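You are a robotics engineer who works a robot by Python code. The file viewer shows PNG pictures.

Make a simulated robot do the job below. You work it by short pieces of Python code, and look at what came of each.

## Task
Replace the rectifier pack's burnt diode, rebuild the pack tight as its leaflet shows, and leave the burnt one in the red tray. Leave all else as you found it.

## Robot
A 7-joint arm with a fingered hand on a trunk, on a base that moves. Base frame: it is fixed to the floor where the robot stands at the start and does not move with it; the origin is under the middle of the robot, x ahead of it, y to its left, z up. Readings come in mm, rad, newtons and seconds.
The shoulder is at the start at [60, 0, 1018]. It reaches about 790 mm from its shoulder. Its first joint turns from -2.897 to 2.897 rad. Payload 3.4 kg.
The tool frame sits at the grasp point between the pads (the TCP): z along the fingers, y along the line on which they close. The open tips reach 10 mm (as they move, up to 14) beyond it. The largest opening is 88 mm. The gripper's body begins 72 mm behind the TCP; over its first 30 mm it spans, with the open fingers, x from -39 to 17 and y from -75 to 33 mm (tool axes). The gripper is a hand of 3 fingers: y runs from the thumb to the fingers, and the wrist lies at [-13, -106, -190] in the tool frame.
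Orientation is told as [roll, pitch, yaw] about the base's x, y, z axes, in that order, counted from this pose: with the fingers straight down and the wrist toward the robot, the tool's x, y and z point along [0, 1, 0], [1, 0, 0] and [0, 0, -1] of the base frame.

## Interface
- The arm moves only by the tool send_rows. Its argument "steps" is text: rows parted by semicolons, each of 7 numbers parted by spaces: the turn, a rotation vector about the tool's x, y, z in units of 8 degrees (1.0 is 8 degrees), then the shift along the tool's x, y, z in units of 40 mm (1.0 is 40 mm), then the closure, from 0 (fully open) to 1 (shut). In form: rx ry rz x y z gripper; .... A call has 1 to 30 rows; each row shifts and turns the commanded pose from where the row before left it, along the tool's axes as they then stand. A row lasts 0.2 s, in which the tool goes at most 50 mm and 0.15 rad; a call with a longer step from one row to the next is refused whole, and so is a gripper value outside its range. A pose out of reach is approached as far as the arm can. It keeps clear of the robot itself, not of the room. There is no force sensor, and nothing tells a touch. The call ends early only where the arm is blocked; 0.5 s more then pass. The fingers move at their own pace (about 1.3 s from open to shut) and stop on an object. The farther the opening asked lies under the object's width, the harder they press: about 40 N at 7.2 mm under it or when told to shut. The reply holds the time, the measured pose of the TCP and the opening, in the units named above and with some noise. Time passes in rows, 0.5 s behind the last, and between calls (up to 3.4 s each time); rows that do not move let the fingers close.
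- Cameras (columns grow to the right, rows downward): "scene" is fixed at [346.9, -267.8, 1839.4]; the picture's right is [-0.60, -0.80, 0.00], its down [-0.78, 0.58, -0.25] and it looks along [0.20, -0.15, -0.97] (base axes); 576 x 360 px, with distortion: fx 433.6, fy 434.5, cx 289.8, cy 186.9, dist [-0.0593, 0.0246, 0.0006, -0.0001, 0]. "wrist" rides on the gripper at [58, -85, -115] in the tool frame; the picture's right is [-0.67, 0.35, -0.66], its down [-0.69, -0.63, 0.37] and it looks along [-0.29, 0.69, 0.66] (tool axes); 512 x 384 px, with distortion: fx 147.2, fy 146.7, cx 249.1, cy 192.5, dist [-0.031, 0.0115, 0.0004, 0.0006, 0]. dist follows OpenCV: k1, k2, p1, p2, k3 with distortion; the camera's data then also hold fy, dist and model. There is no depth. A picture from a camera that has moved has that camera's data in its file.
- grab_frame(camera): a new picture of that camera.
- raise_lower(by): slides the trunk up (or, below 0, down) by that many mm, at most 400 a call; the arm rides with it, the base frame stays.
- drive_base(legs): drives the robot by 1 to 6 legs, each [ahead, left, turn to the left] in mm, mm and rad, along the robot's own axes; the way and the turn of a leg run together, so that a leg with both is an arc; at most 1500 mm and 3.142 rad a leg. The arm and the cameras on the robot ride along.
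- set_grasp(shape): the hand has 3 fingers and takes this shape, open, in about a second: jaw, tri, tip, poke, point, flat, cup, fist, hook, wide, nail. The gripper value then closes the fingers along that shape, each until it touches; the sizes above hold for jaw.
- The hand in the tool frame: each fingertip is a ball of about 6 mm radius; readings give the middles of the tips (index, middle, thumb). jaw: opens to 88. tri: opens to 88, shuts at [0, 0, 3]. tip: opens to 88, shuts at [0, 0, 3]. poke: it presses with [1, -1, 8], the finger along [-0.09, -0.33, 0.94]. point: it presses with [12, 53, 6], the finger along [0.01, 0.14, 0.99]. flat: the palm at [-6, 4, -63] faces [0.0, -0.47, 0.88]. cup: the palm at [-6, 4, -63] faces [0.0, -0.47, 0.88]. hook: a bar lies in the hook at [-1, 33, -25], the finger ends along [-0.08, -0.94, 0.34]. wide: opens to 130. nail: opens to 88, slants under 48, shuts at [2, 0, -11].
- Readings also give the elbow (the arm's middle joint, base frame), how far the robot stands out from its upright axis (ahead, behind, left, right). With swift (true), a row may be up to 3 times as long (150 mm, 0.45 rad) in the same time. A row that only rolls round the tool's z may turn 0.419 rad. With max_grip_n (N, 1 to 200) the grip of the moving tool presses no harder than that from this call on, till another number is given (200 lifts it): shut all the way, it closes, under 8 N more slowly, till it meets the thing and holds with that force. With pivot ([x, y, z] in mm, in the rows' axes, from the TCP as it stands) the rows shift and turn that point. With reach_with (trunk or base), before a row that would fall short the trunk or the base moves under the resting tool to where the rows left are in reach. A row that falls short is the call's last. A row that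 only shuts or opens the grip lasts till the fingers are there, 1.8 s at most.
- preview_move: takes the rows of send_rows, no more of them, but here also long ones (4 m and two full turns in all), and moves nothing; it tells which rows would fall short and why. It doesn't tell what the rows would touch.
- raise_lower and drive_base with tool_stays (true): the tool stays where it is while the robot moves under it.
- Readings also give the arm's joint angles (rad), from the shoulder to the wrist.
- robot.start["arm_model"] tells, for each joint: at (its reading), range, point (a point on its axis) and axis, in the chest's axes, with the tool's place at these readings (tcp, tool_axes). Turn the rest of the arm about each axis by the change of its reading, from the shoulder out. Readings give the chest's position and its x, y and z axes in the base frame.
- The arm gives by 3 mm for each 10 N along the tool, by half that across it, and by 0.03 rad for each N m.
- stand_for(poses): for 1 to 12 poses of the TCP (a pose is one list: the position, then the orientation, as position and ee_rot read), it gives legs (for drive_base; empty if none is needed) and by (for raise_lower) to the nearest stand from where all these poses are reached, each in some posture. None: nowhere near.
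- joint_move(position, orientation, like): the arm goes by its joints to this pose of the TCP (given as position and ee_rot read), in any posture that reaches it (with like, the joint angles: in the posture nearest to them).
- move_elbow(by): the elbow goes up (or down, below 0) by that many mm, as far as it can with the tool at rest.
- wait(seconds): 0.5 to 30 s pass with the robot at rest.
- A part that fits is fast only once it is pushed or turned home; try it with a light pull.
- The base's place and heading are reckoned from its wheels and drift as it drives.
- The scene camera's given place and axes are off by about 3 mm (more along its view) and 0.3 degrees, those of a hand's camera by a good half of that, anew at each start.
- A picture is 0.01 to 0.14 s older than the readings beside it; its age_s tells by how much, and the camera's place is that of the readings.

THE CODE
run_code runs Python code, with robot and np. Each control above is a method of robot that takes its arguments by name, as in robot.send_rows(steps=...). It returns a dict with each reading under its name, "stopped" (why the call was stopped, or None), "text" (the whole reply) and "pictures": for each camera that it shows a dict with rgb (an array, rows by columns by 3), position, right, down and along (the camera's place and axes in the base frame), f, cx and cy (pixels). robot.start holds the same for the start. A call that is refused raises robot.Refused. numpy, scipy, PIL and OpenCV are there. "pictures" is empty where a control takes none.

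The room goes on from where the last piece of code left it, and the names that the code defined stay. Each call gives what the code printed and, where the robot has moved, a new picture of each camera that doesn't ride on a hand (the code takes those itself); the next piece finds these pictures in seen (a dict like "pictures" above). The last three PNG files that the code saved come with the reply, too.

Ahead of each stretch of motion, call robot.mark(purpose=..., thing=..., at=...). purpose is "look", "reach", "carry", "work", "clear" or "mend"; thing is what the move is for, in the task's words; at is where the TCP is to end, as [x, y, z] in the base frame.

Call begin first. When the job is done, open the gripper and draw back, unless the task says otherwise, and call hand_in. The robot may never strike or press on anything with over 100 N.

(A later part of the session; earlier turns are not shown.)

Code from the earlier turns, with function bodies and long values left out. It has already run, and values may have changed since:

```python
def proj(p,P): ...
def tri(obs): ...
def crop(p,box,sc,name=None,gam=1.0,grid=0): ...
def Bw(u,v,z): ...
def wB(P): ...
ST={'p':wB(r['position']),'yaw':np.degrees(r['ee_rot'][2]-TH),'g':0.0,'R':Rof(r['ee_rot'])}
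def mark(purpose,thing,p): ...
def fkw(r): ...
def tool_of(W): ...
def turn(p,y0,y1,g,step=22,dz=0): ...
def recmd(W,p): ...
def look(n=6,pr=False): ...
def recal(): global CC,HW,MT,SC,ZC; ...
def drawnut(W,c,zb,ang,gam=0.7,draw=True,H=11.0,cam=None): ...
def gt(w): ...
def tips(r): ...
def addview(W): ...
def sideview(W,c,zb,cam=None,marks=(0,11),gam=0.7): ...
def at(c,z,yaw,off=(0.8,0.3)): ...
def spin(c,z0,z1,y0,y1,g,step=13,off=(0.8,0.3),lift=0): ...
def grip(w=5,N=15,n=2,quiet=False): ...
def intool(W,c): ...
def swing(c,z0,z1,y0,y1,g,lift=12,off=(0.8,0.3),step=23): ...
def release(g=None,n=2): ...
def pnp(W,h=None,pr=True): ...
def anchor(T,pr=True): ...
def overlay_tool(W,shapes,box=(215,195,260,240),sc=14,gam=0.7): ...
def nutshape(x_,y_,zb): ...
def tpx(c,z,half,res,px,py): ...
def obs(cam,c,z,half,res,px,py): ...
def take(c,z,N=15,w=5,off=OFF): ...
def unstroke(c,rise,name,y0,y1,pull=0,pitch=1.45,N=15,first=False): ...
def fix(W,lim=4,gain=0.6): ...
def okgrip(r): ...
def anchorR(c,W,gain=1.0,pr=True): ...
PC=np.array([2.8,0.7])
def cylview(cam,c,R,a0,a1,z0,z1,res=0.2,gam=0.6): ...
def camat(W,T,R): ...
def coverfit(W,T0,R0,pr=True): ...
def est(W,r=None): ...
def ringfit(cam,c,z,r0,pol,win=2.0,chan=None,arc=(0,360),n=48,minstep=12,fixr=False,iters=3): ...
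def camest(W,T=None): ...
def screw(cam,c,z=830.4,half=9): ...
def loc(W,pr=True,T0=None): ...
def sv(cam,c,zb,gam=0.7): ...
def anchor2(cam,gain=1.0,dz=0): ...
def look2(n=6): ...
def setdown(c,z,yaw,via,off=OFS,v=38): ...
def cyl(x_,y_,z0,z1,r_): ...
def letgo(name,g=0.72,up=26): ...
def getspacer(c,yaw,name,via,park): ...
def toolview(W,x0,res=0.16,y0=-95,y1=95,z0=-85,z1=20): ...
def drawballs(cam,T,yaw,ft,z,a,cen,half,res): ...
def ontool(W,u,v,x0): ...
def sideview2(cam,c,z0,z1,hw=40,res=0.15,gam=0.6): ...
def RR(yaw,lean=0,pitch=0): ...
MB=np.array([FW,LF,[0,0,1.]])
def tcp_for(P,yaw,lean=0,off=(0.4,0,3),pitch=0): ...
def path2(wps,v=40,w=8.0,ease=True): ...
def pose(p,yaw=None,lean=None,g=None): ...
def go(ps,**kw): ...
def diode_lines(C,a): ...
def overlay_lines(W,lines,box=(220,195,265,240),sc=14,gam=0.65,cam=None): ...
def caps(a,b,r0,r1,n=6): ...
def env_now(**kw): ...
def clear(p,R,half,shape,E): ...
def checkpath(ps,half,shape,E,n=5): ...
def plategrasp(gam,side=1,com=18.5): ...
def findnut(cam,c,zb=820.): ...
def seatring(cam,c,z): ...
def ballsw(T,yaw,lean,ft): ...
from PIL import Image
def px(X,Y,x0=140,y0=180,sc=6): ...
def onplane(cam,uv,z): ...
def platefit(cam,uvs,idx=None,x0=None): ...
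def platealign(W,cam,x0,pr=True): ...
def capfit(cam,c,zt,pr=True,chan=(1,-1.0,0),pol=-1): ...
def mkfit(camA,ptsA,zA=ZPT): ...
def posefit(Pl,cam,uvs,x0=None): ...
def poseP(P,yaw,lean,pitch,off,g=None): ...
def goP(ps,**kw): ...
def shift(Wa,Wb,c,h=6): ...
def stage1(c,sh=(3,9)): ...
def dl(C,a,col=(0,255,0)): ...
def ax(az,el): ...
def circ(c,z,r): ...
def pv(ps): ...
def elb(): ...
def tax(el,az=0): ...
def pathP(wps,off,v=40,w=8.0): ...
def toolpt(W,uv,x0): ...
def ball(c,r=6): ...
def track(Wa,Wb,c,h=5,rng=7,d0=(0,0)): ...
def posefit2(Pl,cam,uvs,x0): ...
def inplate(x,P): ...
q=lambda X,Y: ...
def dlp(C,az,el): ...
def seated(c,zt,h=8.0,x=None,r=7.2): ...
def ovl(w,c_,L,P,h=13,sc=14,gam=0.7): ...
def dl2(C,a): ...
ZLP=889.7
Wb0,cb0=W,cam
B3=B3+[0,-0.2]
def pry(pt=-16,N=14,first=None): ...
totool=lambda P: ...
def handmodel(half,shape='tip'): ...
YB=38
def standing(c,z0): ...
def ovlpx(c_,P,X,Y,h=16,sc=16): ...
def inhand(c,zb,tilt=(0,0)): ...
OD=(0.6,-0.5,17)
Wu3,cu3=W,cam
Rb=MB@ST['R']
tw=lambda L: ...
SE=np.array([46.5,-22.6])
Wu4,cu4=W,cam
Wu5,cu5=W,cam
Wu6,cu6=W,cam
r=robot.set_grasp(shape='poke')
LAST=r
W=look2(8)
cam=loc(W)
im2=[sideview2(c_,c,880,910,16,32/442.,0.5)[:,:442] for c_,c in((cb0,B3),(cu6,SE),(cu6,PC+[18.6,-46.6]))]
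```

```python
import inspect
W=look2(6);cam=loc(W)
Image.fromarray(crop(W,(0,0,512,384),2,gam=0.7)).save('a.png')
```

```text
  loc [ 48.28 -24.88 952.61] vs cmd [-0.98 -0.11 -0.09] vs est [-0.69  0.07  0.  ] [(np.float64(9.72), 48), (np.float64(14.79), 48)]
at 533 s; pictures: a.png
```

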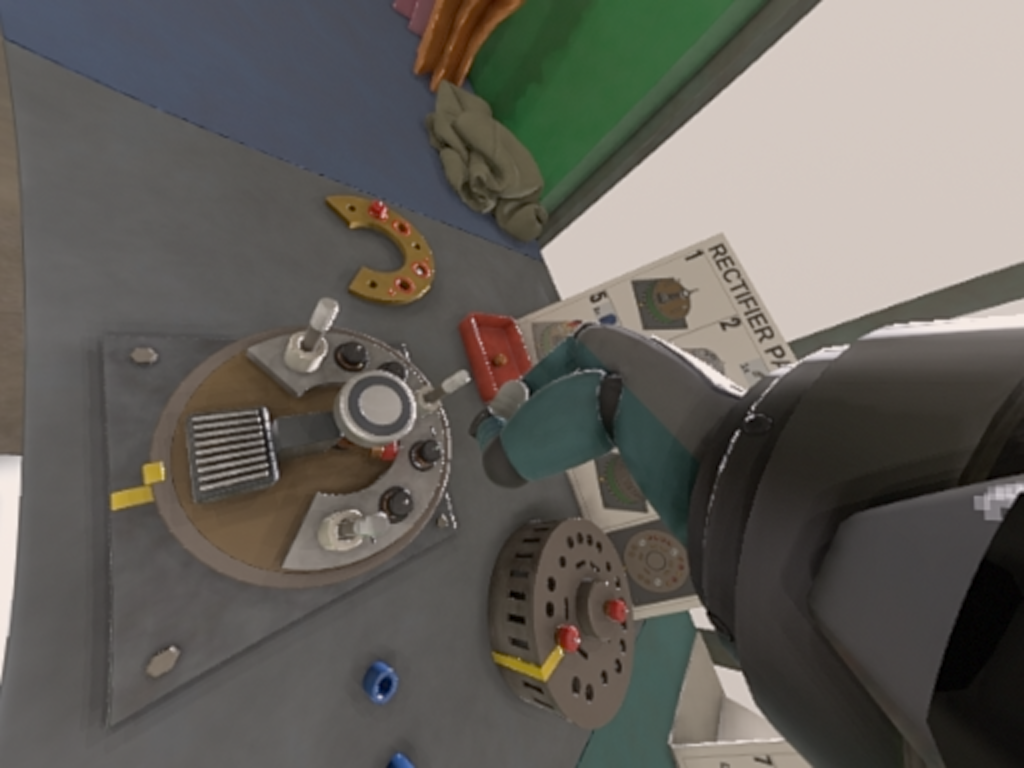

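```python
print(SE,LAST['text'][:900])
a=ovl(W,cam,[],np.r_[SE,ZLP+8],h=16,sc=14)
b=ovl(W,cam,seated(SE,ZLP,12.8),np.r_[SE,ZLP+8],h=16,sc=14)
Image.fromarray(np.hstack([a,b])).save('a.png')
Wp0=W;camp0=cam
```

```text
[ 46.5 -22.6] t: 532.8
position: [494.1, -416.3, 952.0]
ee_rot: [-0.002, -0.004, 0.334]
width: 0.0
shape: poke
fingertips: [[0.2, 2.7, 3.2], [-8.4, -1.6, -37.3], [11.8, 1.9, -31.1]]
joint angles: [2.3, -0.611, 1.747, 1.897, 1.349, 1.204, -1.698]
elbow: [246.2, -204.2, 1226.8]
trunk travel left (down, up): [-490.0, 100.0]
robot x, y, heading: [34.2, -229.6, -0.324]
stands out: [532.0, 256.0, 271.0, 266.0]
chest position: [37.7, -232.6, 1016.0]
chest axes: [[0.9475, -0.3197, 0.0002], [0.3197, 0.9475, -0.0006], [0.0, 0.0006, 1.0]]
at 533 s; pictures: a.png
```

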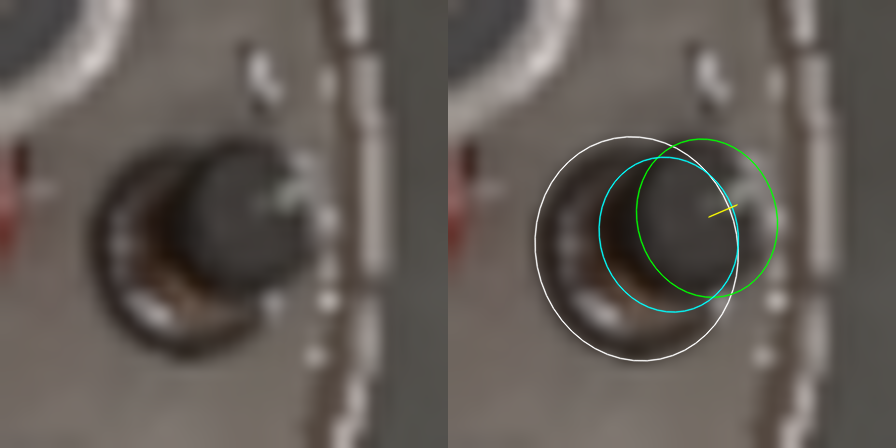

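```python
anchor2(cam)
OP=np.array([0.2,2.7,9.2])
tgt=np.r_[SE+[0.3,0.2],0]
P=lambda z:np.r_[tgt[:2],z]
mark('work','spare diode',tcp_for(P(898),38,0,OP,0))
ps=pathP([(P(925),38,0,0,0),(P(909),38,0,0,0,8),(P(901),38,0,0,0,3)],OP,20)
print(len(ps),pv(ps))
r=goP(ps,max_grip_n=200)
print(r['fingertips'],wB(r['position']),ST['p'])
W=look2(6);cam=loc(W)
Image.fromarray(np.hstack([ovl(W,cam,[],np.r_[SE,ZLP+8],h=32,sc=8),ovl(W,cam,seated(SE,ZLP,9.5),np.r_[SE,ZLP+8],h=32,sc=8)])).save('a.png')
```

```text
7 every row is in reach
t 534.8 TCP [ 45.42 -26.14 914.  ] cmd [ 44.8  -24.22 910.2 ] yaw 38.2 cmd 38.0 tilt [-0.003, -0.007] w 0.0 q [2.353, -0.653, 1.836, 1.962, 1.438, 1.154, -1.805] trunk [-490.0, 100.0] 
[[1.3, -3.2, 1.8], [-8.1, -2.5, -39.3], [4.9, -2.5, -33.5]] [ 45.42 -26.14 914.  ] [ 44.8  -24.22 910.2 ]
  loc [ 44.28 -24.95 914.44] vs cmd [-0.52 -0.73  4.24] vs est [-1.4   0.69  0.  ] [(np.float64(9.82), 48), (np.float64(14.77), 48)]
at 535 s; pictures: scene, a.png
```

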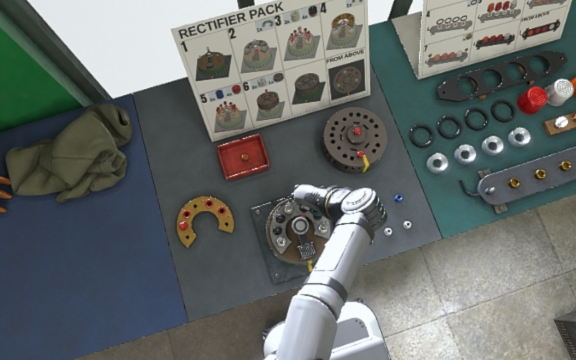

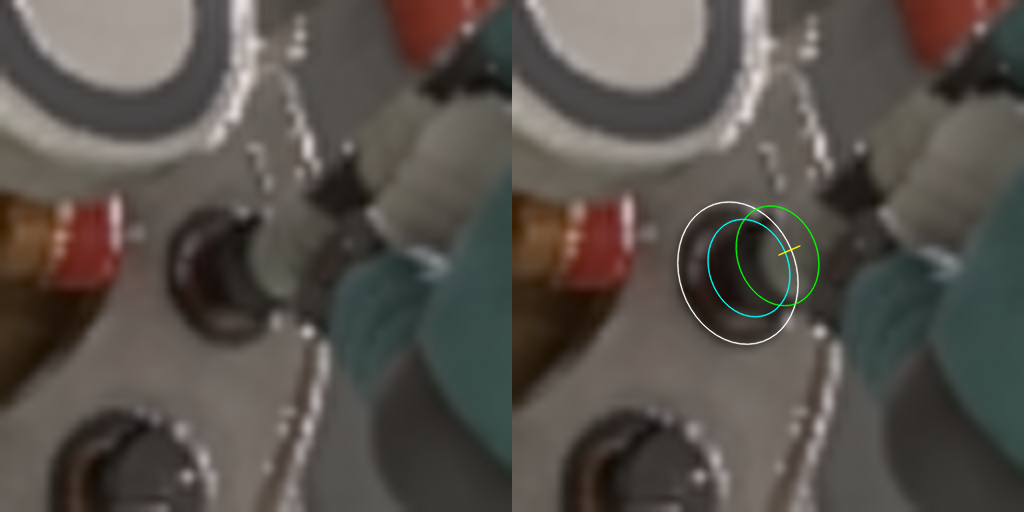

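```python
W=look2(12);cam=loc(W)
ft=np.array(LAST['fingertips'][0]);B=ballsw(cam['true'],38,0,ft);print(B)
def sph(c,r,cam,col=(255,0,255)):
    o=wB(cam['position']);d=(c-o)/np.linalg.norm(c-o);e1=np.cross(d,[0,0,1]);e1/=np.linalg.norm(e1);e2=np.cross(d,e1);t=np.linspace(0,2*np.pi,40)[:,None]
    return [(c+r*(np.cos(t)*e1+np.sin(t)*e2),col)]
Image.fromarray(np.hstack([ovl(W,cam,[],np.r_[SE,ZLP+8],h=22,sc=12,gam=0.5),ovl(W,cam,seated(SE,ZLP,9.5)+sph(B,6,cam),np.r_[SE,ZLP+8],h=22,sc=12,gam=0.5)])).save('a.png')
Image.fromarray(crop(W,(100,100,400,330),3,gam=0.6)).save('b.png')
```

```text
loc [ 44.28 -24.95 914.44] vs cmd [-0.52 -0.73  4.24] vs est [-1.4   0.69  0.  ] [(np.float64(9.81), 48), (np.float64(14.77), 48)]
[ 40.96 -25.89 912.64]
at 535 s; pictures: a.png, b.png
```

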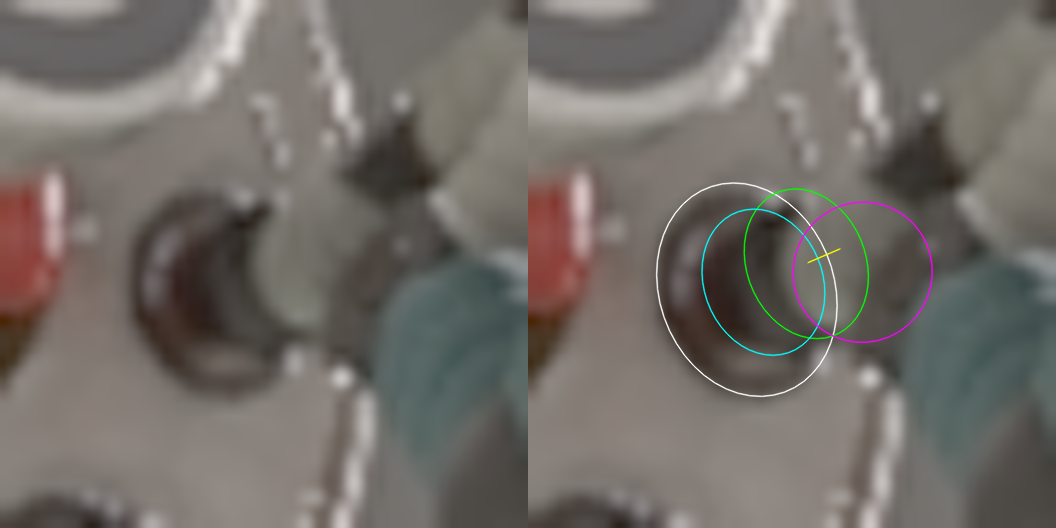

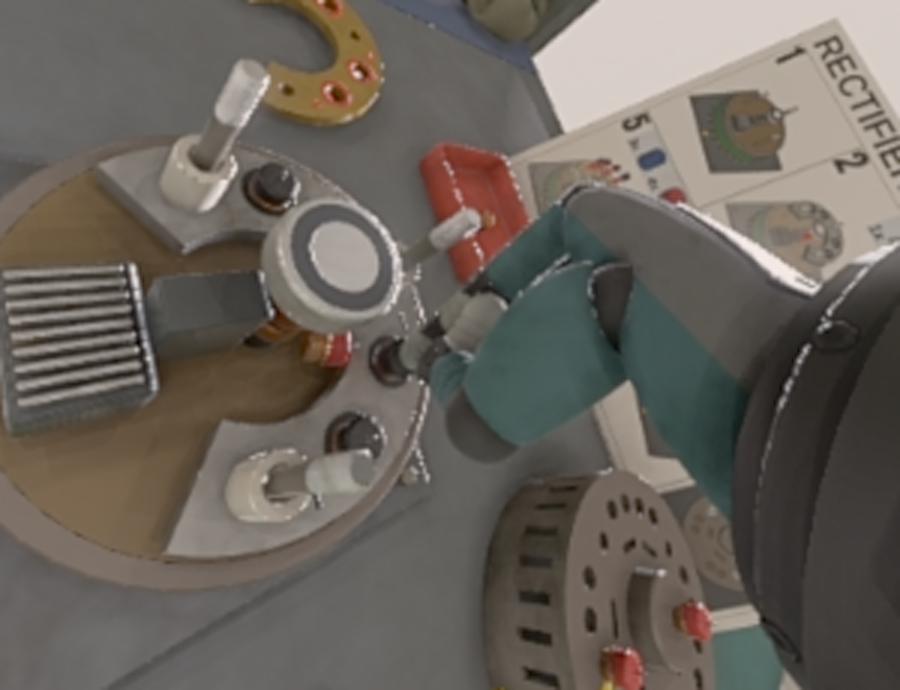

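```python
Wp1=W;camp1=cam
OPK=np.array([1,-1,8.])
print((MB@RR(60,-5.2,-19.3))@np.array([-0.09,-0.33,0.94]))
P0=ST['p']+MB@RR(38,0,0)@OPK
print(P0)
mark('work','spare diode',tcp_for(np.r_[SE,913],60,-5.2,OPK,-19.3))
ps=pathP([(P0+[0,0,8],38,0,0,0,6),(np.r_[SE+[0.5,0.5],913],60,-5.2,-19.3,0)],OPK,8)
print(len(ps),pv(ps))
r=goP(ps)
print(r['fingertips'],wB(r['position']),ST['p'])
W=look2(10);cam=loc(W)
ft=np.array(LAST['fingertips'][0]);B=cam['true']+MB@RR(60,-5.2,-19.3)@ft;print(B)
Image.fromarray(np.hstack([ovl(W,cam,[],np.r_[SE,ZLP+10],h=22,sc=12,gam=0.5),ovl(W,cam,seated(SE,ZLP,9.5)+sph(B,6,cam),np.r_[SE,ZLP+10],h=22,sc=12,gam=0.5)])).save('a.png')
Image.fromarray(crop(W,(100,100,400,330),3,gam=0.6)).save('b.png')
```

```text
[-0. -0. -1.]
[ 43.39 -24.05 902.2 ]
7 every row is in reach
t 536.8 TCP [ 48.6  -27.06 922.4 ] cmd [ 47.63 -24.43 920.76] yaw 58.1 cmd 60.0 tilt [0.097, -0.34] w 0.0 q [2.775, -0.78, 2.077, 1.777, 1.602, 1.667, -2.152] trunk [-490.0, 100.0] 
[[1.8, 0.3, 3.5], [-8.1, -2.5, -39.3], [4.9, -2.5, -33.5]] [ 48.6  -27.06 922.4 ] [ 47.63 -24.43 920.76]
  loc [ 47.25 -25.78 922.3 ] vs cmd [-0.38 -1.35  1.54] vs est [-1.26  0.15  0.  ] [(np.float64(9.79), 47), (np.float64(14.97), 47)]
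[ 46.17 -23.49 919.27]
at 537 s; pictures: scene, a.png, b.png
```

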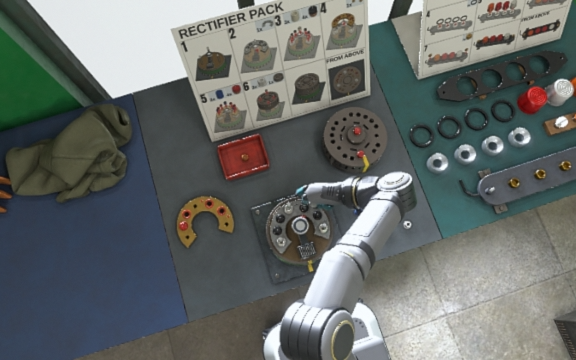

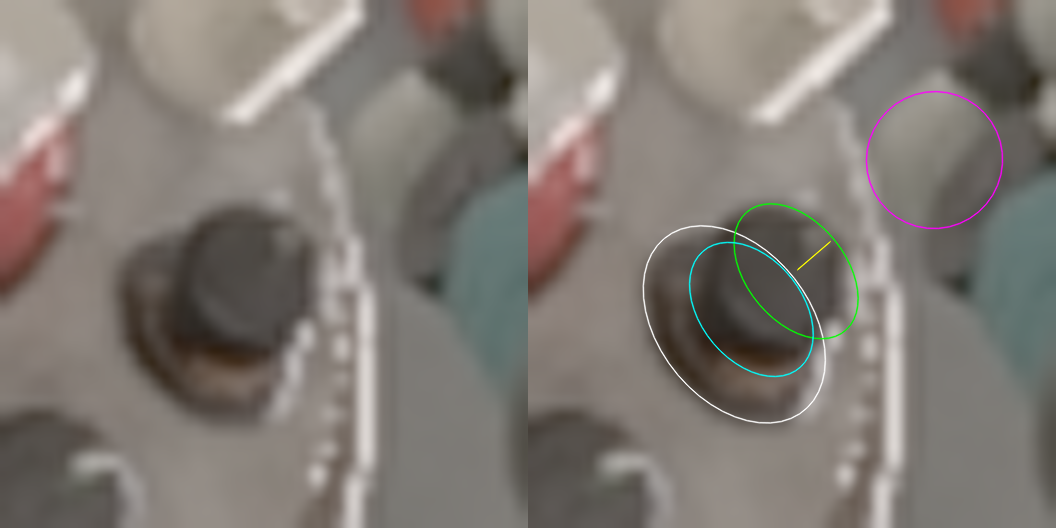

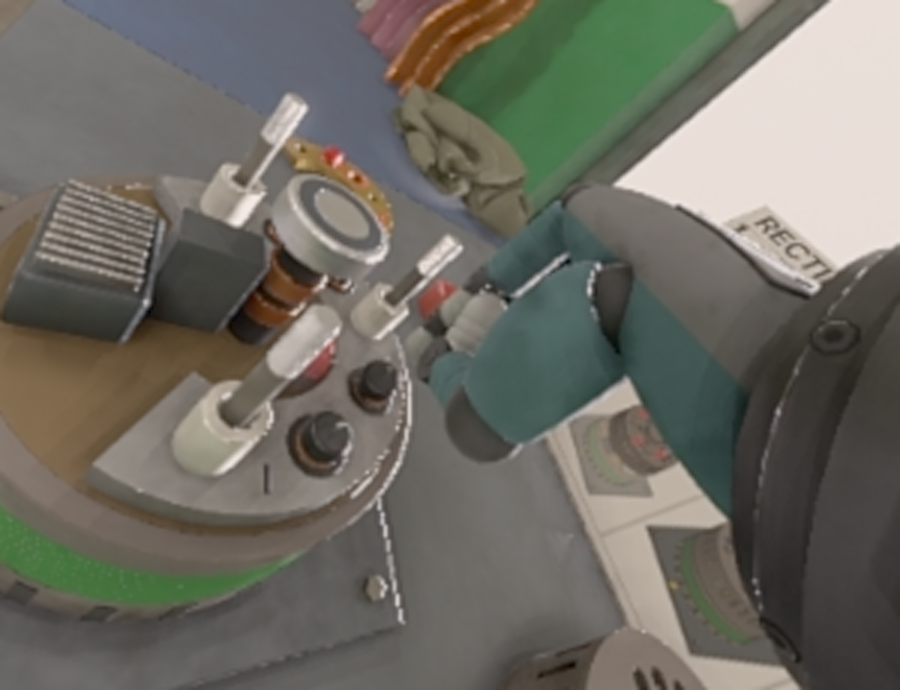

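```python
Wp2=W;camp2=cam
S4=PC+[20,-45.6]
a=np.hstack([sideview2(cam,SE,878,915,hw=20,res=0.08,gam=0.5),sideview2(cam,S4,878,915,hw=20,res=0.08,gam=0.5)])
Image.fromarray(a).save('a.png')
L=seated(SE,ZLP,9.5)+seated(S4,ZLP,9.5)
Image.fromarray(np.hstack([ovl(W,cam,[],np.r_[(SE+S4)/2+[-3,-3],ZLP+5],h=26,sc=12,gam=0.5),ovl(W,cam,L,np.r_[(SE+S4)/2+[-3,-3],ZLP+5],h=26,sc=12,gam=0.5)])).save('b.png')
print(wB(cam['position']))
```

```text
[ -56.41 -106.77 1006.04]
at 537 s; pictures: a.png, b.png
```

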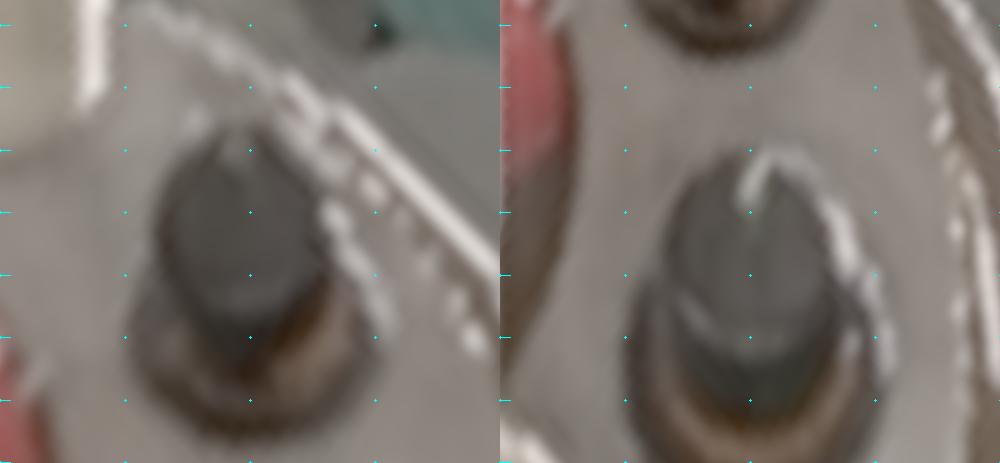

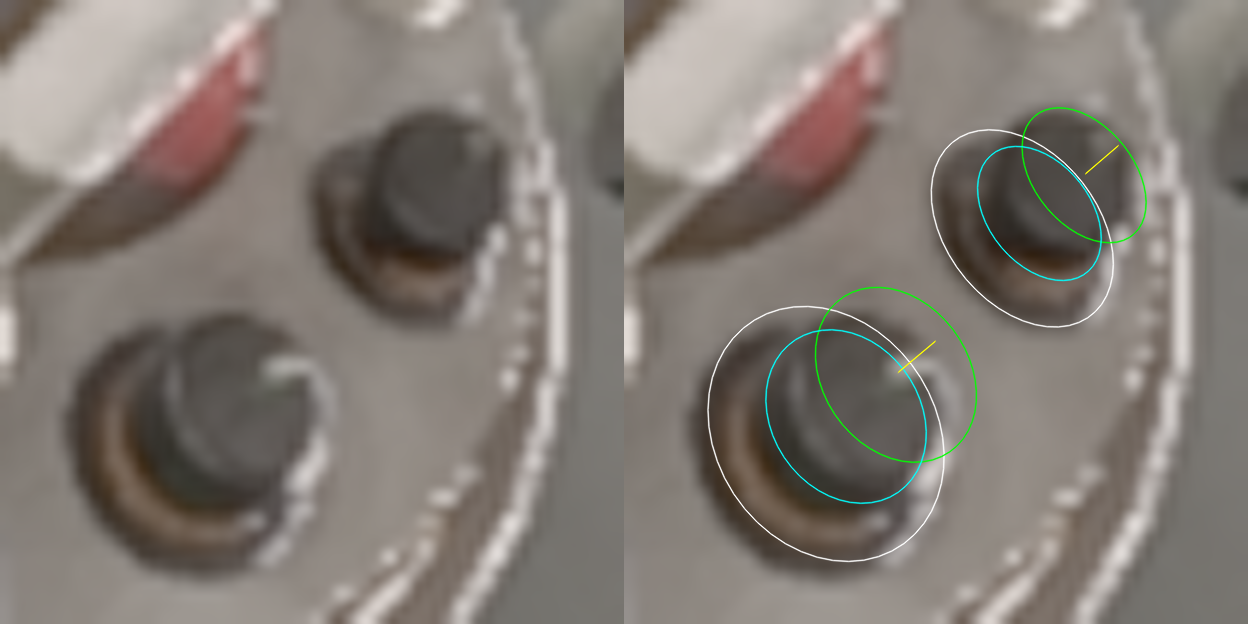

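```python
mark('mend','spare diode',np.r_[SE,925])
Z0=np.zeros(3)
ps=pathP([(ST['p']+[0,0,15],58,-4,-15,0),(np.r_[SE+[0,-1],962],40,0,0,0)],Z0,20)
print(len(ps),pv(ps));r=goP(ps)
r=robot.set_grasp(shape='tri');ST['g']=0;LAST=r
ps=[poseP(ST['p'],40,0,0,Z0,1.0)]+pathP([(np.r_[SE+[0,-1],925],40,0,0,1.0)],Z0,15)
ps=[p[:2]+(1.0,)+p[3:] for p in ps]
r=goP(ps,max_grip_n=40)
print(r['fingertips'],r['width'])
W=look2(10);cam=loc(W)
ft=np.array(LAST['fingertips']);Bs=cam['true']+ft@(MB@RR(40,0,0)).T;print(Bs,Bs.mean(0))
L=seated(SE,ZLP,9.5)+sum([sph(b,6,cam) for b in Bs],[])
Image.fromarray(np.hstack([ovl(W,cam,[],np.r_[SE,ZLP+18],h=26,sc=10,gam=0.5),ovl(W,cam,L,np.r_[SE,ZLP+18],h=26,sc=10,gam=0.5)])).save('a.png')
```

```text
5 every row is in reach
t 538.1 TCP [ 47.41 -25.46 962.7 ] cmd [ 46.5 -23.6 962. ] yaw 40.2 cmd 40.0 tilt [0.0, -0.001] w 0.0 q [2.283, -0.667, 1.682, 1.869, 1.374, 1.297, -1.705] trunk [-490.0, 100.0] 
t 543.5 TCP [ 48.04 -25.77 925.4 ] cmd [ 46.5 -23.6 925. ] yaw 40.3 cmd 40.0 tilt [0.0, -0.001] w 0.0 q [2.335, -0.705, 1.773, 1.918, 1.447, 1.246, -1.794] trunk [-490.0, 100.0] 
[[6.5, -4.2, 1.4], [-8.7, -10.9, -5.6], [0.1, 15.5, -6.8]] 0.0
  loc [ 47.23 -24.04 925.88] vs cmd [ 0.73 -0.44  0.88] vs est [-1.25  0.9   0.  ] [(np.float64(9.76), 48), (np.float64(14.76), 48)]
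[[ 39.83 -21.76 924.48]
 [ 44.47 -37.72 931.48]
 [ 59.04 -14.   932.68]] [ 47.78 -24.49 929.55]
at 544 s; pictures: scene, a.png
```

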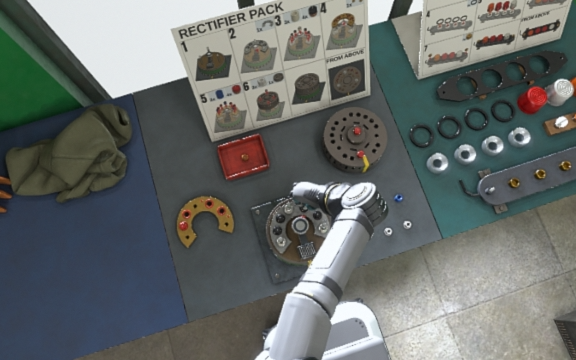

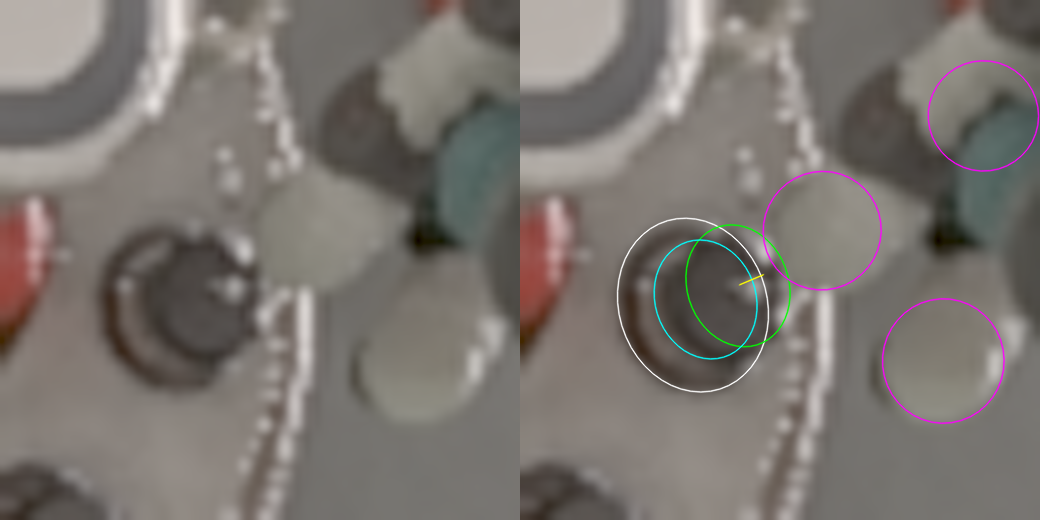

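```python
anchor2(cam)
ps=[poseP(ST['p'],40,0,0,Z0,0.85)]
r=goP(ps);print(r['fingertips'],r['width'])
ps=pathP([(np.r_[SE+[-1,-1.5],919],40,0,0,0.965)],Z0,4)
r=goP(ps);print(r['fingertips'],r['width'])
W=look2(10);cam=loc(W)
ft=np.array(LAST['fingertips']);Bs=cam['true']+ft@(MB@RR(40,0,0)).T;print(Bs,Bs.mean(0))
L=seated(SE,ZLP,9.5)+sum([sph(b,6,cam) for b in Bs],[])
Image.fromarray(np.hstack([ovl(W,cam,[],np.r_[SE,ZLP+18],h=26,sc=10,gam=0.5),ovl(W,cam,L,np.r_[SE,ZLP+18],h=26,sc=10,gam=0.5)])).save('a.png')
```

```text
t 548.7 TCP [ 48.01 -25.67 925.6 ] cmd [ 47.23 -24.04 925.88] yaw 40.3 cmd 40.0 tilt [0.0, -0.001] w 6.1 q [2.335, -0.705, 1.773, 1.918, 1.447, 1.246, -1.792] trunk [-490.0, 100.0] 
[[5.0, -0.7, -1.3], [-7.8, -3.3, -4.3], [0.1, 9.4, -5.6]] 6.1
t 549.7 TCP [ 46.02 -25.73 918.1 ] cmd [ 45.5 -24.1 919. ] yaw 40.3 cmd 40.0 tilt [0.0, -0.001] w 1.3 q [2.339, -0.709, 1.784, 1.936, 1.459, 1.237, -1.813] trunk [-490.0, 100.0] 
[[6.0, 0.9, 1.1], [-8.0, -4.7, -2.7], [0.9, 10.0, -5.1]] 1.3
  loc [ 45.11 -24.01 918.77] vs cmd [-0.39  0.09 -0.23] vs est [-0.34  0.64  0.  ] [(np.float64(9.73), 48), (np.float64(14.66), 48)]
[[ 41.94 -18.83 917.67]
 [ 46.65 -33.16 921.47]
 [ 52.19 -16.89 923.87]] [ 46.93 -22.96 921.  ]
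at 550 s; pictures: scene, a.png
```

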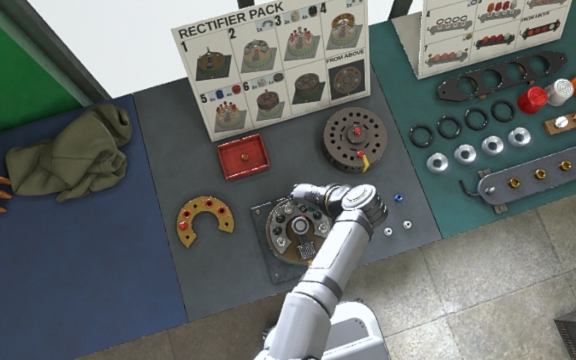

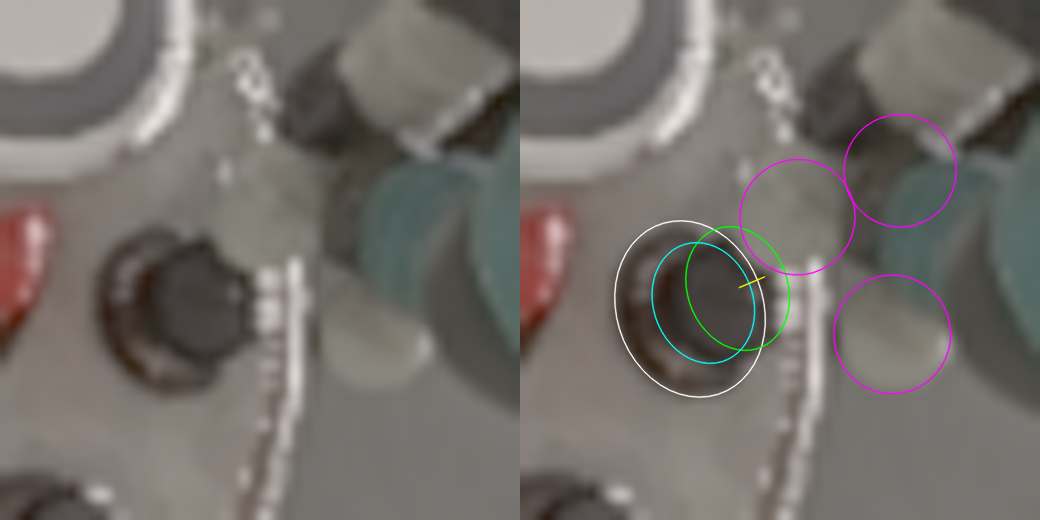

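```python
r=goP([poseP(ST['p'],40,0,0,Z0,0.62)]);print(r['fingertips'],r['width'])
r=goP([poseP(ST['p'],40,0,0,Z0,0.95)],max_grip_n=25);print(r['fingertips'],r['width'])
W=look2(10);cam=loc(W)
ft=np.array(LAST['fingertips']);Bs=cam['true']+ft@(MB@RR(40,0,0)).T;print(Bs,Bs.mean(0))
L=seated(SE,ZLP,9.5)+sum([sph(b,6,cam) for b in Bs],[])
Image.fromarray(np.hstack([ovl(W,cam,[],np.r_[SE,ZLP+18],h=26,sc=10,gam=0.5),ovl(W,cam,L,np.r_[SE,ZLP+18],h=26,sc=10,gam=0.5)])).save('a.png')
```

```text
t 551.1 TCP [ 46.05 -25.82 918.2 ] cmd [ 45.5 -24.1 919. ] yaw 40.3 cmd 40.0 tilt [0.0, -0.001] w 32.5 q [2.339, -0.709, 1.784, 1.936, 1.459, 1.237, -1.813] trunk [-490.0, 100.0] 
[[7.4, 21.8, 3.6], [-6.9, 22.8, 3.3], [0.4, -24.2, 1.9]] 32.5
t 552.5 TCP [ 46.05 -25.82 918.2 ] cmd [ 45.5 -24.1 919. ] yaw 40.3 cmd 40.0 tilt [0.0, -0.001] w 5.0 q [2.339, -0.709, 1.784, 1.936, 1.459, 1.237, -1.813] trunk [-490.0, 100.0] 
[[7.4, 6.0, 3.4], [-7.5, 7.0, 1.1], [0.0, -6.6, 0.9]] 5.0
  loc [ 45.24 -24.09 918.87] vs cmd [-0.26  0.01 -0.13] vs est [-0.25  0.68  0.  ] [(np.float64(9.71), 48), (np.float64(14.68), 48)]
[[ 45.08 -14.56 915.47]
 [ 55.43 -25.33 917.77]
 [ 40.19 -28.33 917.97]] [ 46.9  -22.74 917.07]
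at 553 s; pictures: scene, a.png
```

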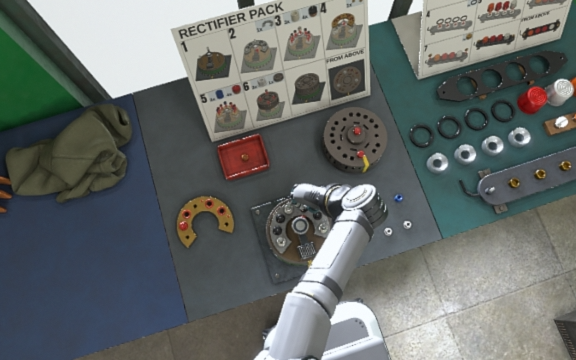

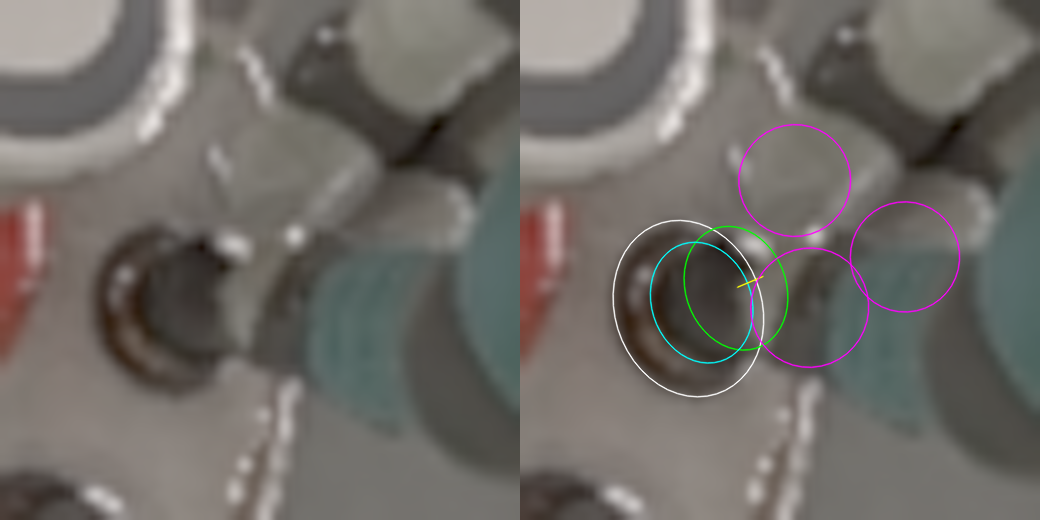

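```python
anchor2(cam)
OR=np.array([0,2.1,1.8])
mark('work','spare diode',np.r_[SE,903])
ps=pathP([(np.r_[SE+[-2.3,-0.9],910],40,-7,0,0.95,3),(np.r_[SE+[-0.5,-0.2],906],40,-7,0,0.95,1.5),(np.r_[SE+[0.3,0.1],902],40,-7,0,0.95,1.5)],OR,3)
print(len(ps));r=goP(ps);print(r['fingertips'],r['width'])
def rep(c,z,h=22,sc=12,zt=ZLP,name='a.png'):
    global W,cam,Bs
    W=look2(10);cam=loc(W)
    ft=np.array(LAST['fingertips']);Bs=cam['true']+ft@(MB@ST['R']).T;print(Bs,Bs.mean(0))
    L=seated(c,zt,9.5)+sum([sph(b,6,cam) for b in Bs],[])
    Image.fromarray(np.hstack([ovl(W,cam,[],np.r_[c,z],h=h,sc=sc,gam=0.5),ovl(W,cam,L,np.r_[c,z],h=h,sc=sc,gam=0.5)])).save(name)
rep(SE,ZLP+10)
```

```text
10
t 555.0 TCP [ 47.92 -26.34 909.1 ] cmd [ 45.33 -24.02 903.79] yaw 40.1 cmd 40.0 tilt [0.118, -0.01] w 5.3 q [2.477, -0.754, 1.881, 1.861, 1.47, 1.337, -1.765] trunk [-490.0, 100.0] 
[[8.8, 7.9, 3.3], [-8.2, 7.8, 2.5], [0.2, -9.3, 1.4]] 5.3
  loc [ 47.1  -24.91 909.14] vs cmd [ 1.76 -0.89  5.35] vs est [-0.76  0.65  0.  ] [(np.float64(9.7), 48), (np.float64(14.77), 48)]
[[ 47.28 -12.83 906.93]
 [ 58.11 -25.9  905.66]
 [ 39.74 -30.61 907.77]] [ 48.37 -23.11 906.79]
at 555 s; pictures: scene, a.png
```

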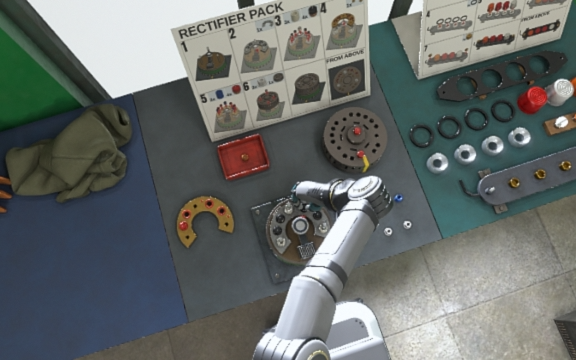

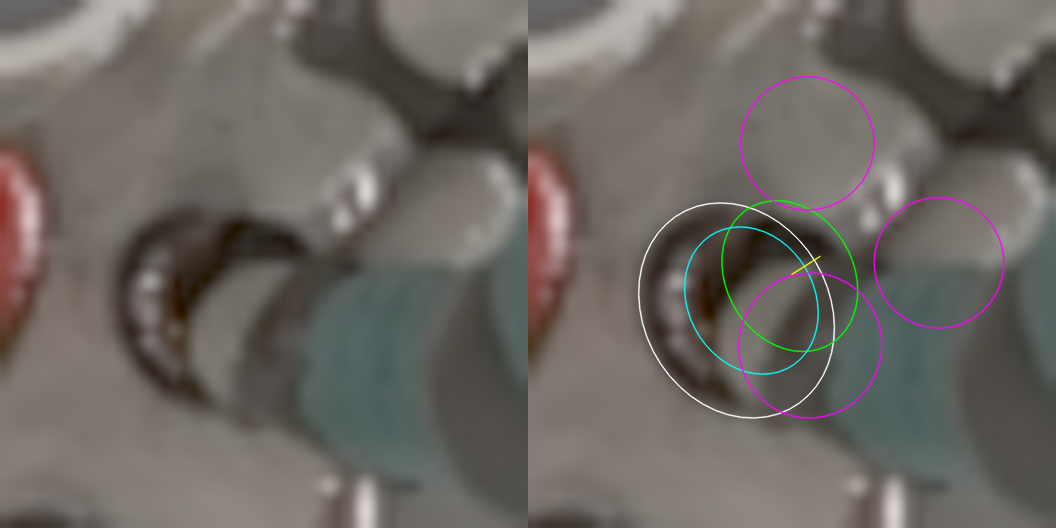

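```python
Wp3=W;camp3=cam
Pn=ST['p']+MB@ST['R']@OR
ps=pathP([(Pn+[-1.5,0.3,-5],40,-7,0,0.97,1.2)],OR,1.2)
print(len(ps));r=goP(ps,max_grip_n=30);print(r['fingertips'],r['width'])
rep(SE,ZLP+10)
```

```text
6
t 556.8 TCP [ 44.68 -27.04 905.2 ] cmd [ 43.83 -23.72 898.79] yaw 40.1 cmd 40.0 tilt [0.121, -0.008] w 3.5 q [2.477, -0.754, 1.885, 1.871, 1.473, 1.335, -1.772] trunk [-490.0, 100.0] 
[[7.3, 6.4, 3.1], [-8.0, 1.9, 0.2], [-0.3, -2.9, 0.4]] 3.5
  loc [ 44.3  -24.07 905.91] vs cmd [ 0.47 -0.35  7.12] vs est [-0.56  2.23  0.  ] [(np.float64(9.67), 48), (np.float64(14.69), 48)]
[[ 44.3  -14.12 903.72]
 [ 50.84 -28.91 904.73]
 [ 42.24 -26.13 905.47]] [ 45.8  -23.05 904.64]
at 557 s; pictures: scene, a.png
```

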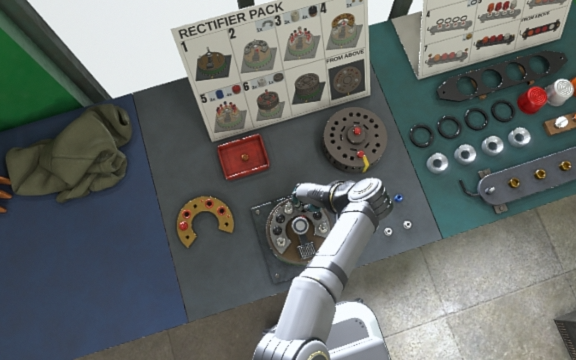

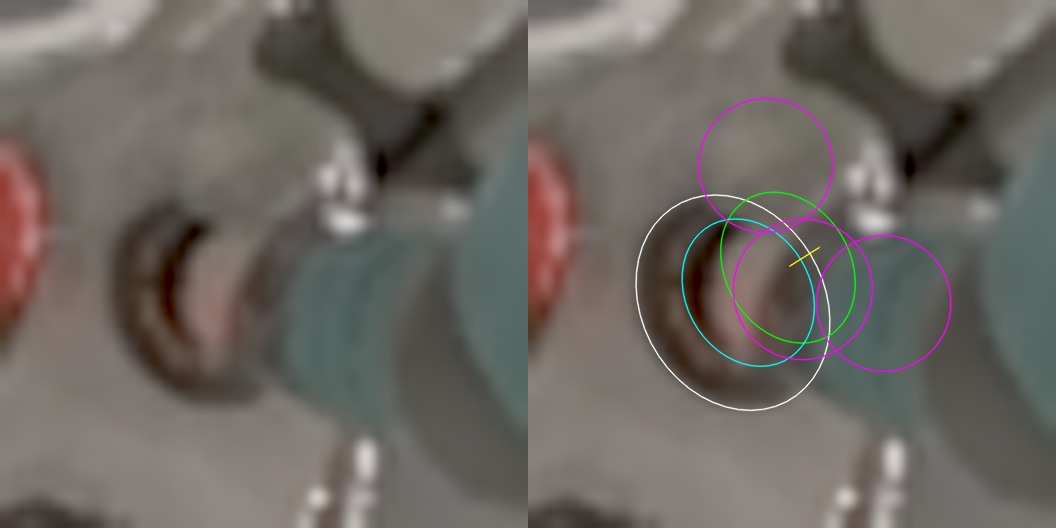

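```python
Pn=ST['p']+MB@ST['R']@OR
r=goP(pathP([(Pn+[0.3,0,-2],40,-7,0,0.97,1.2)],OR,1.2));print(r['fingertips'],r['width'])
mark('clear','spare diode',np.r_[SE,925])
ps=pathP([(Pn+[0.5,0,9],40,-7,0,0.93,4),(Pn+[0,0,28],46,-8,0,0.7)],OR,8)
r=goP(ps);print(r['fingertips'],r['width'])
W=look2(12);cam=loc(W)
a=np.hstack([sideview2(cam,SE,878,915,hw=20,res=0.08,gam=0.5),sideview2(cam,S4,878,915,hw=20,res=0.08,gam=0.5)])
Image.fromarray(a).save('a.png')
L=seated(SE,ZLP,9.5)+seated(S4,ZLP,9.5)
Image.fromarray(np.hstack([ovl(W,cam,[],np.r_[(SE+S4)/2+[-6,3],ZLP+5],h=32,sc=10,gam=0.5),ovl(W,cam,L,np.r_[(SE+S4)/2+[-6,3],ZLP+5],h=32,sc=10,gam=0.5)])).save('b.png')
```

```text
t 557.7 TCP [ 44.49 -27.42 904.9 ] cmd [ 44.13 -23.72 896.79] yaw 40.0 cmd 40.0 tilt [0.122, -0.005] w 4.9 q [2.48, -0.757, 1.887, 1.868, 1.473, 1.337, -1.77] trunk [-490.0, 100.0] 
[[7.3, 6.4, 3.1], [-8.7, 1.6, -1.0], [-0.3, -2.9, 0.4]] 4.9
t 559.6 TCP [ 44.93 -24.73 926.3 ] cmd [ 44.02 -23.88 926.78] yaw 46.2 cmd 46.0 tilt [0.14, 0.0] w 25.1 q [2.522, -0.745, 1.888, 1.777, 1.398, 1.438, -1.773] trunk [-490.0, 100.0] 
[[7.1, 19.4, 4.0], [-6.9, 18.9, 3.1], [0.2, -20.6, 1.5]] 25.1
  loc [ 44.56 -24.08 926.49] vs cmd [ 0.54 -0.19 -0.29] vs est [-0.04  0.59  0.  ] [(np.float64(9.71), 48), (np.float64(14.88), 48)]
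at 560 s; pictures: scene, a.png, b.png
```

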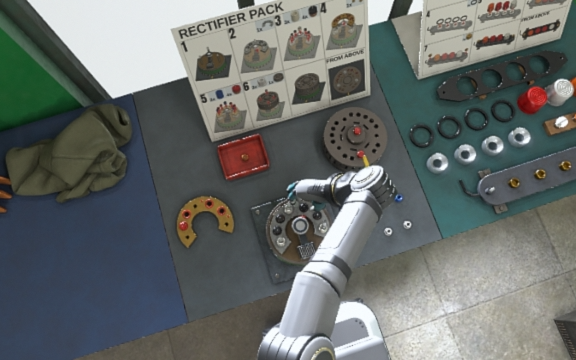

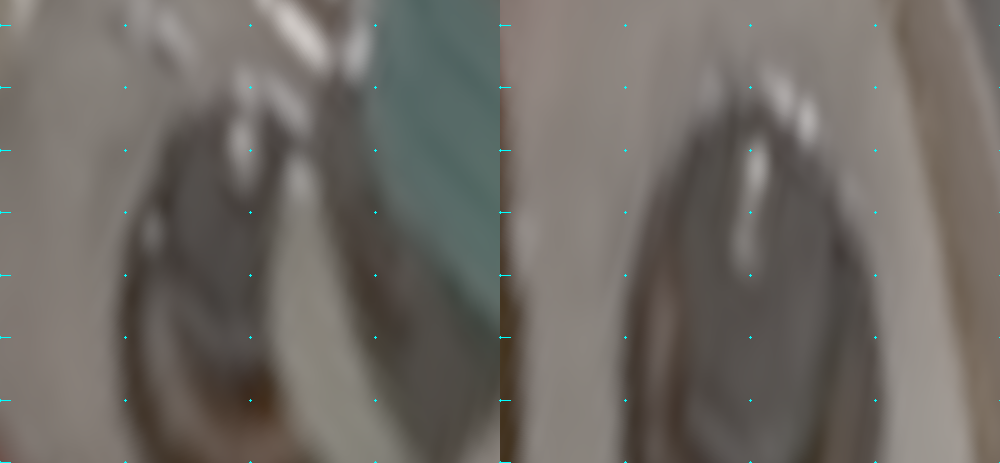

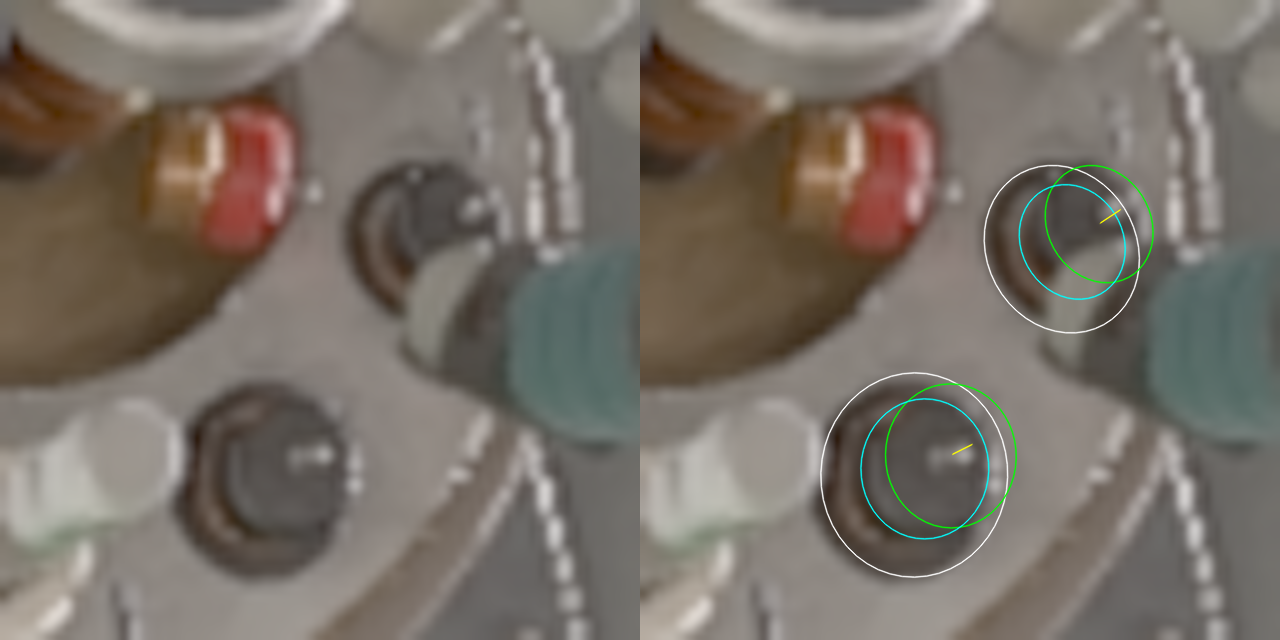

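```python
Wp4=W;camp4=cam
def multi(views,L,P,h=16,sc=12,gam=0.55,name='a.png'):
    top=np.hstack([ovl(w,c_,[],P,h=h,sc=sc,gam=gam) for w,c_ in views]);bot=np.hstack([ovl(w,c_,L,P,h=h,sc=sc,gam=gam) for w,c_ in views])
    Image.fromarray(np.vstack([top,bot])).save(name)
C=np.r_[PC+[22,-12],890.5]
multi([(Wp0,camp0),(Wp4,camp4),(Wp2,camp2),(Wp3,camp3)],dlp(C,-15,5),C)
for c_ in (camp0,camp4,camp2,camp3): print(wB(c_['position']))
```

```text
[ -56.75  -35.59 1067.37]
[ -45.2   -60.76 1048.62]
[ -56.41 -106.77 1006.04]
[ -48.86  -49.99 1029.47]
at 560 s; pictures: a.png
```

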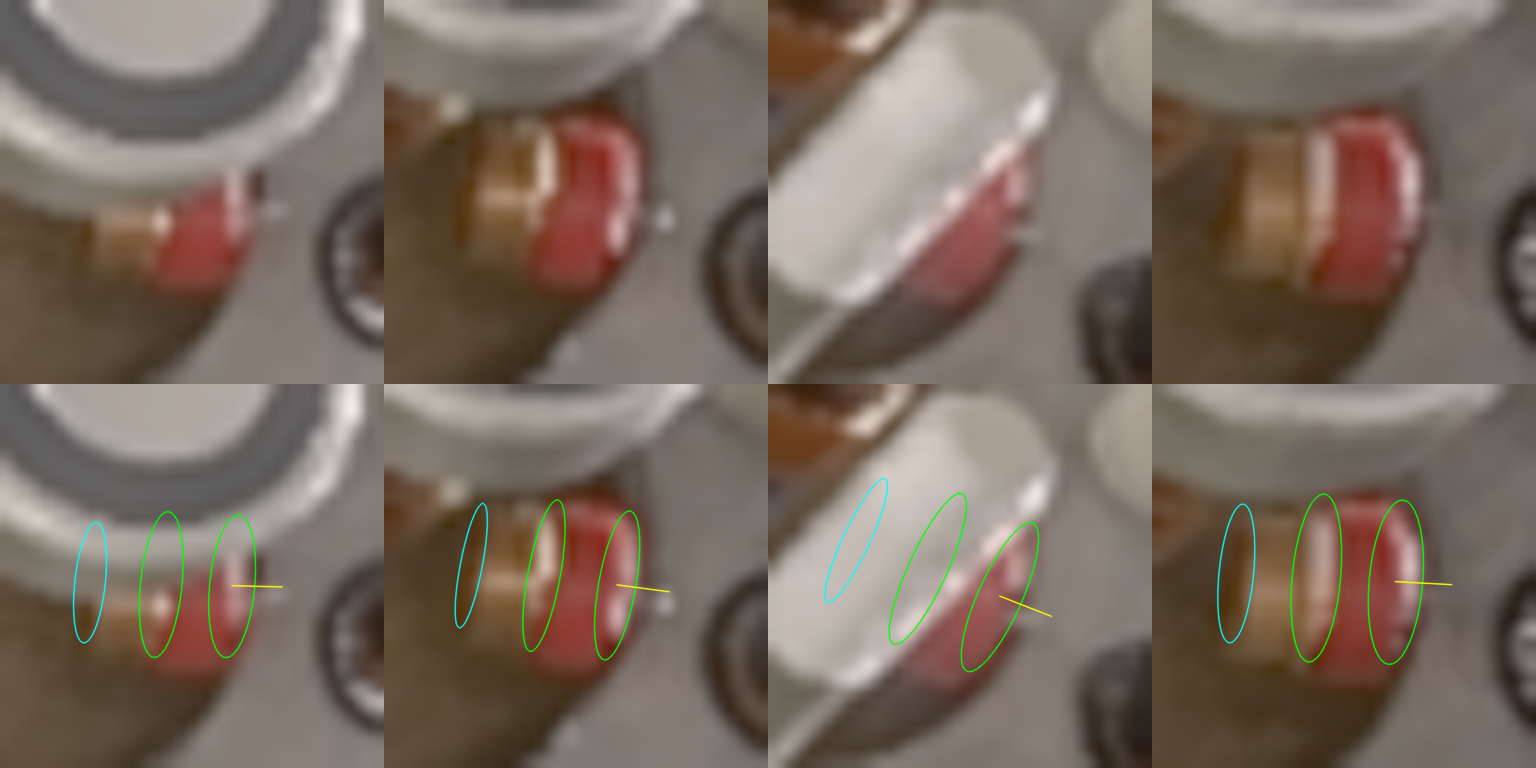

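```python
def uvo(c_,P,X,Y,h=16,sc=12):
    u=np.round(proj(c_,Bw(*P))).astype(int);return np.array([X/sc+u[0]-h-.5,Y/sc+u[1]-h-.5])
obs=[(camp0,*uvo(camp0,C,281,210)),(camp4,*uvo(camp4,C,282,218)),(camp2,*uvo(camp2,C,262,236))]
X,res=tri(obs);print(wB(X)-np.r_[PC,0],res)
C2=np.r_[PC+[21.8,-13.0],891]
multi([(Wp0,camp0),(Wp4,camp4),(Wp2,camp2),(Wp3,camp3)],dlp(C2,-14,12),C)
```

```text
[ 29.95 -14.82 890.56] [array([-0.53,  0.05]), array([-0.39, -0.19]), array([0.97, 0.31])]
at 560 s; pictures: a.png
```

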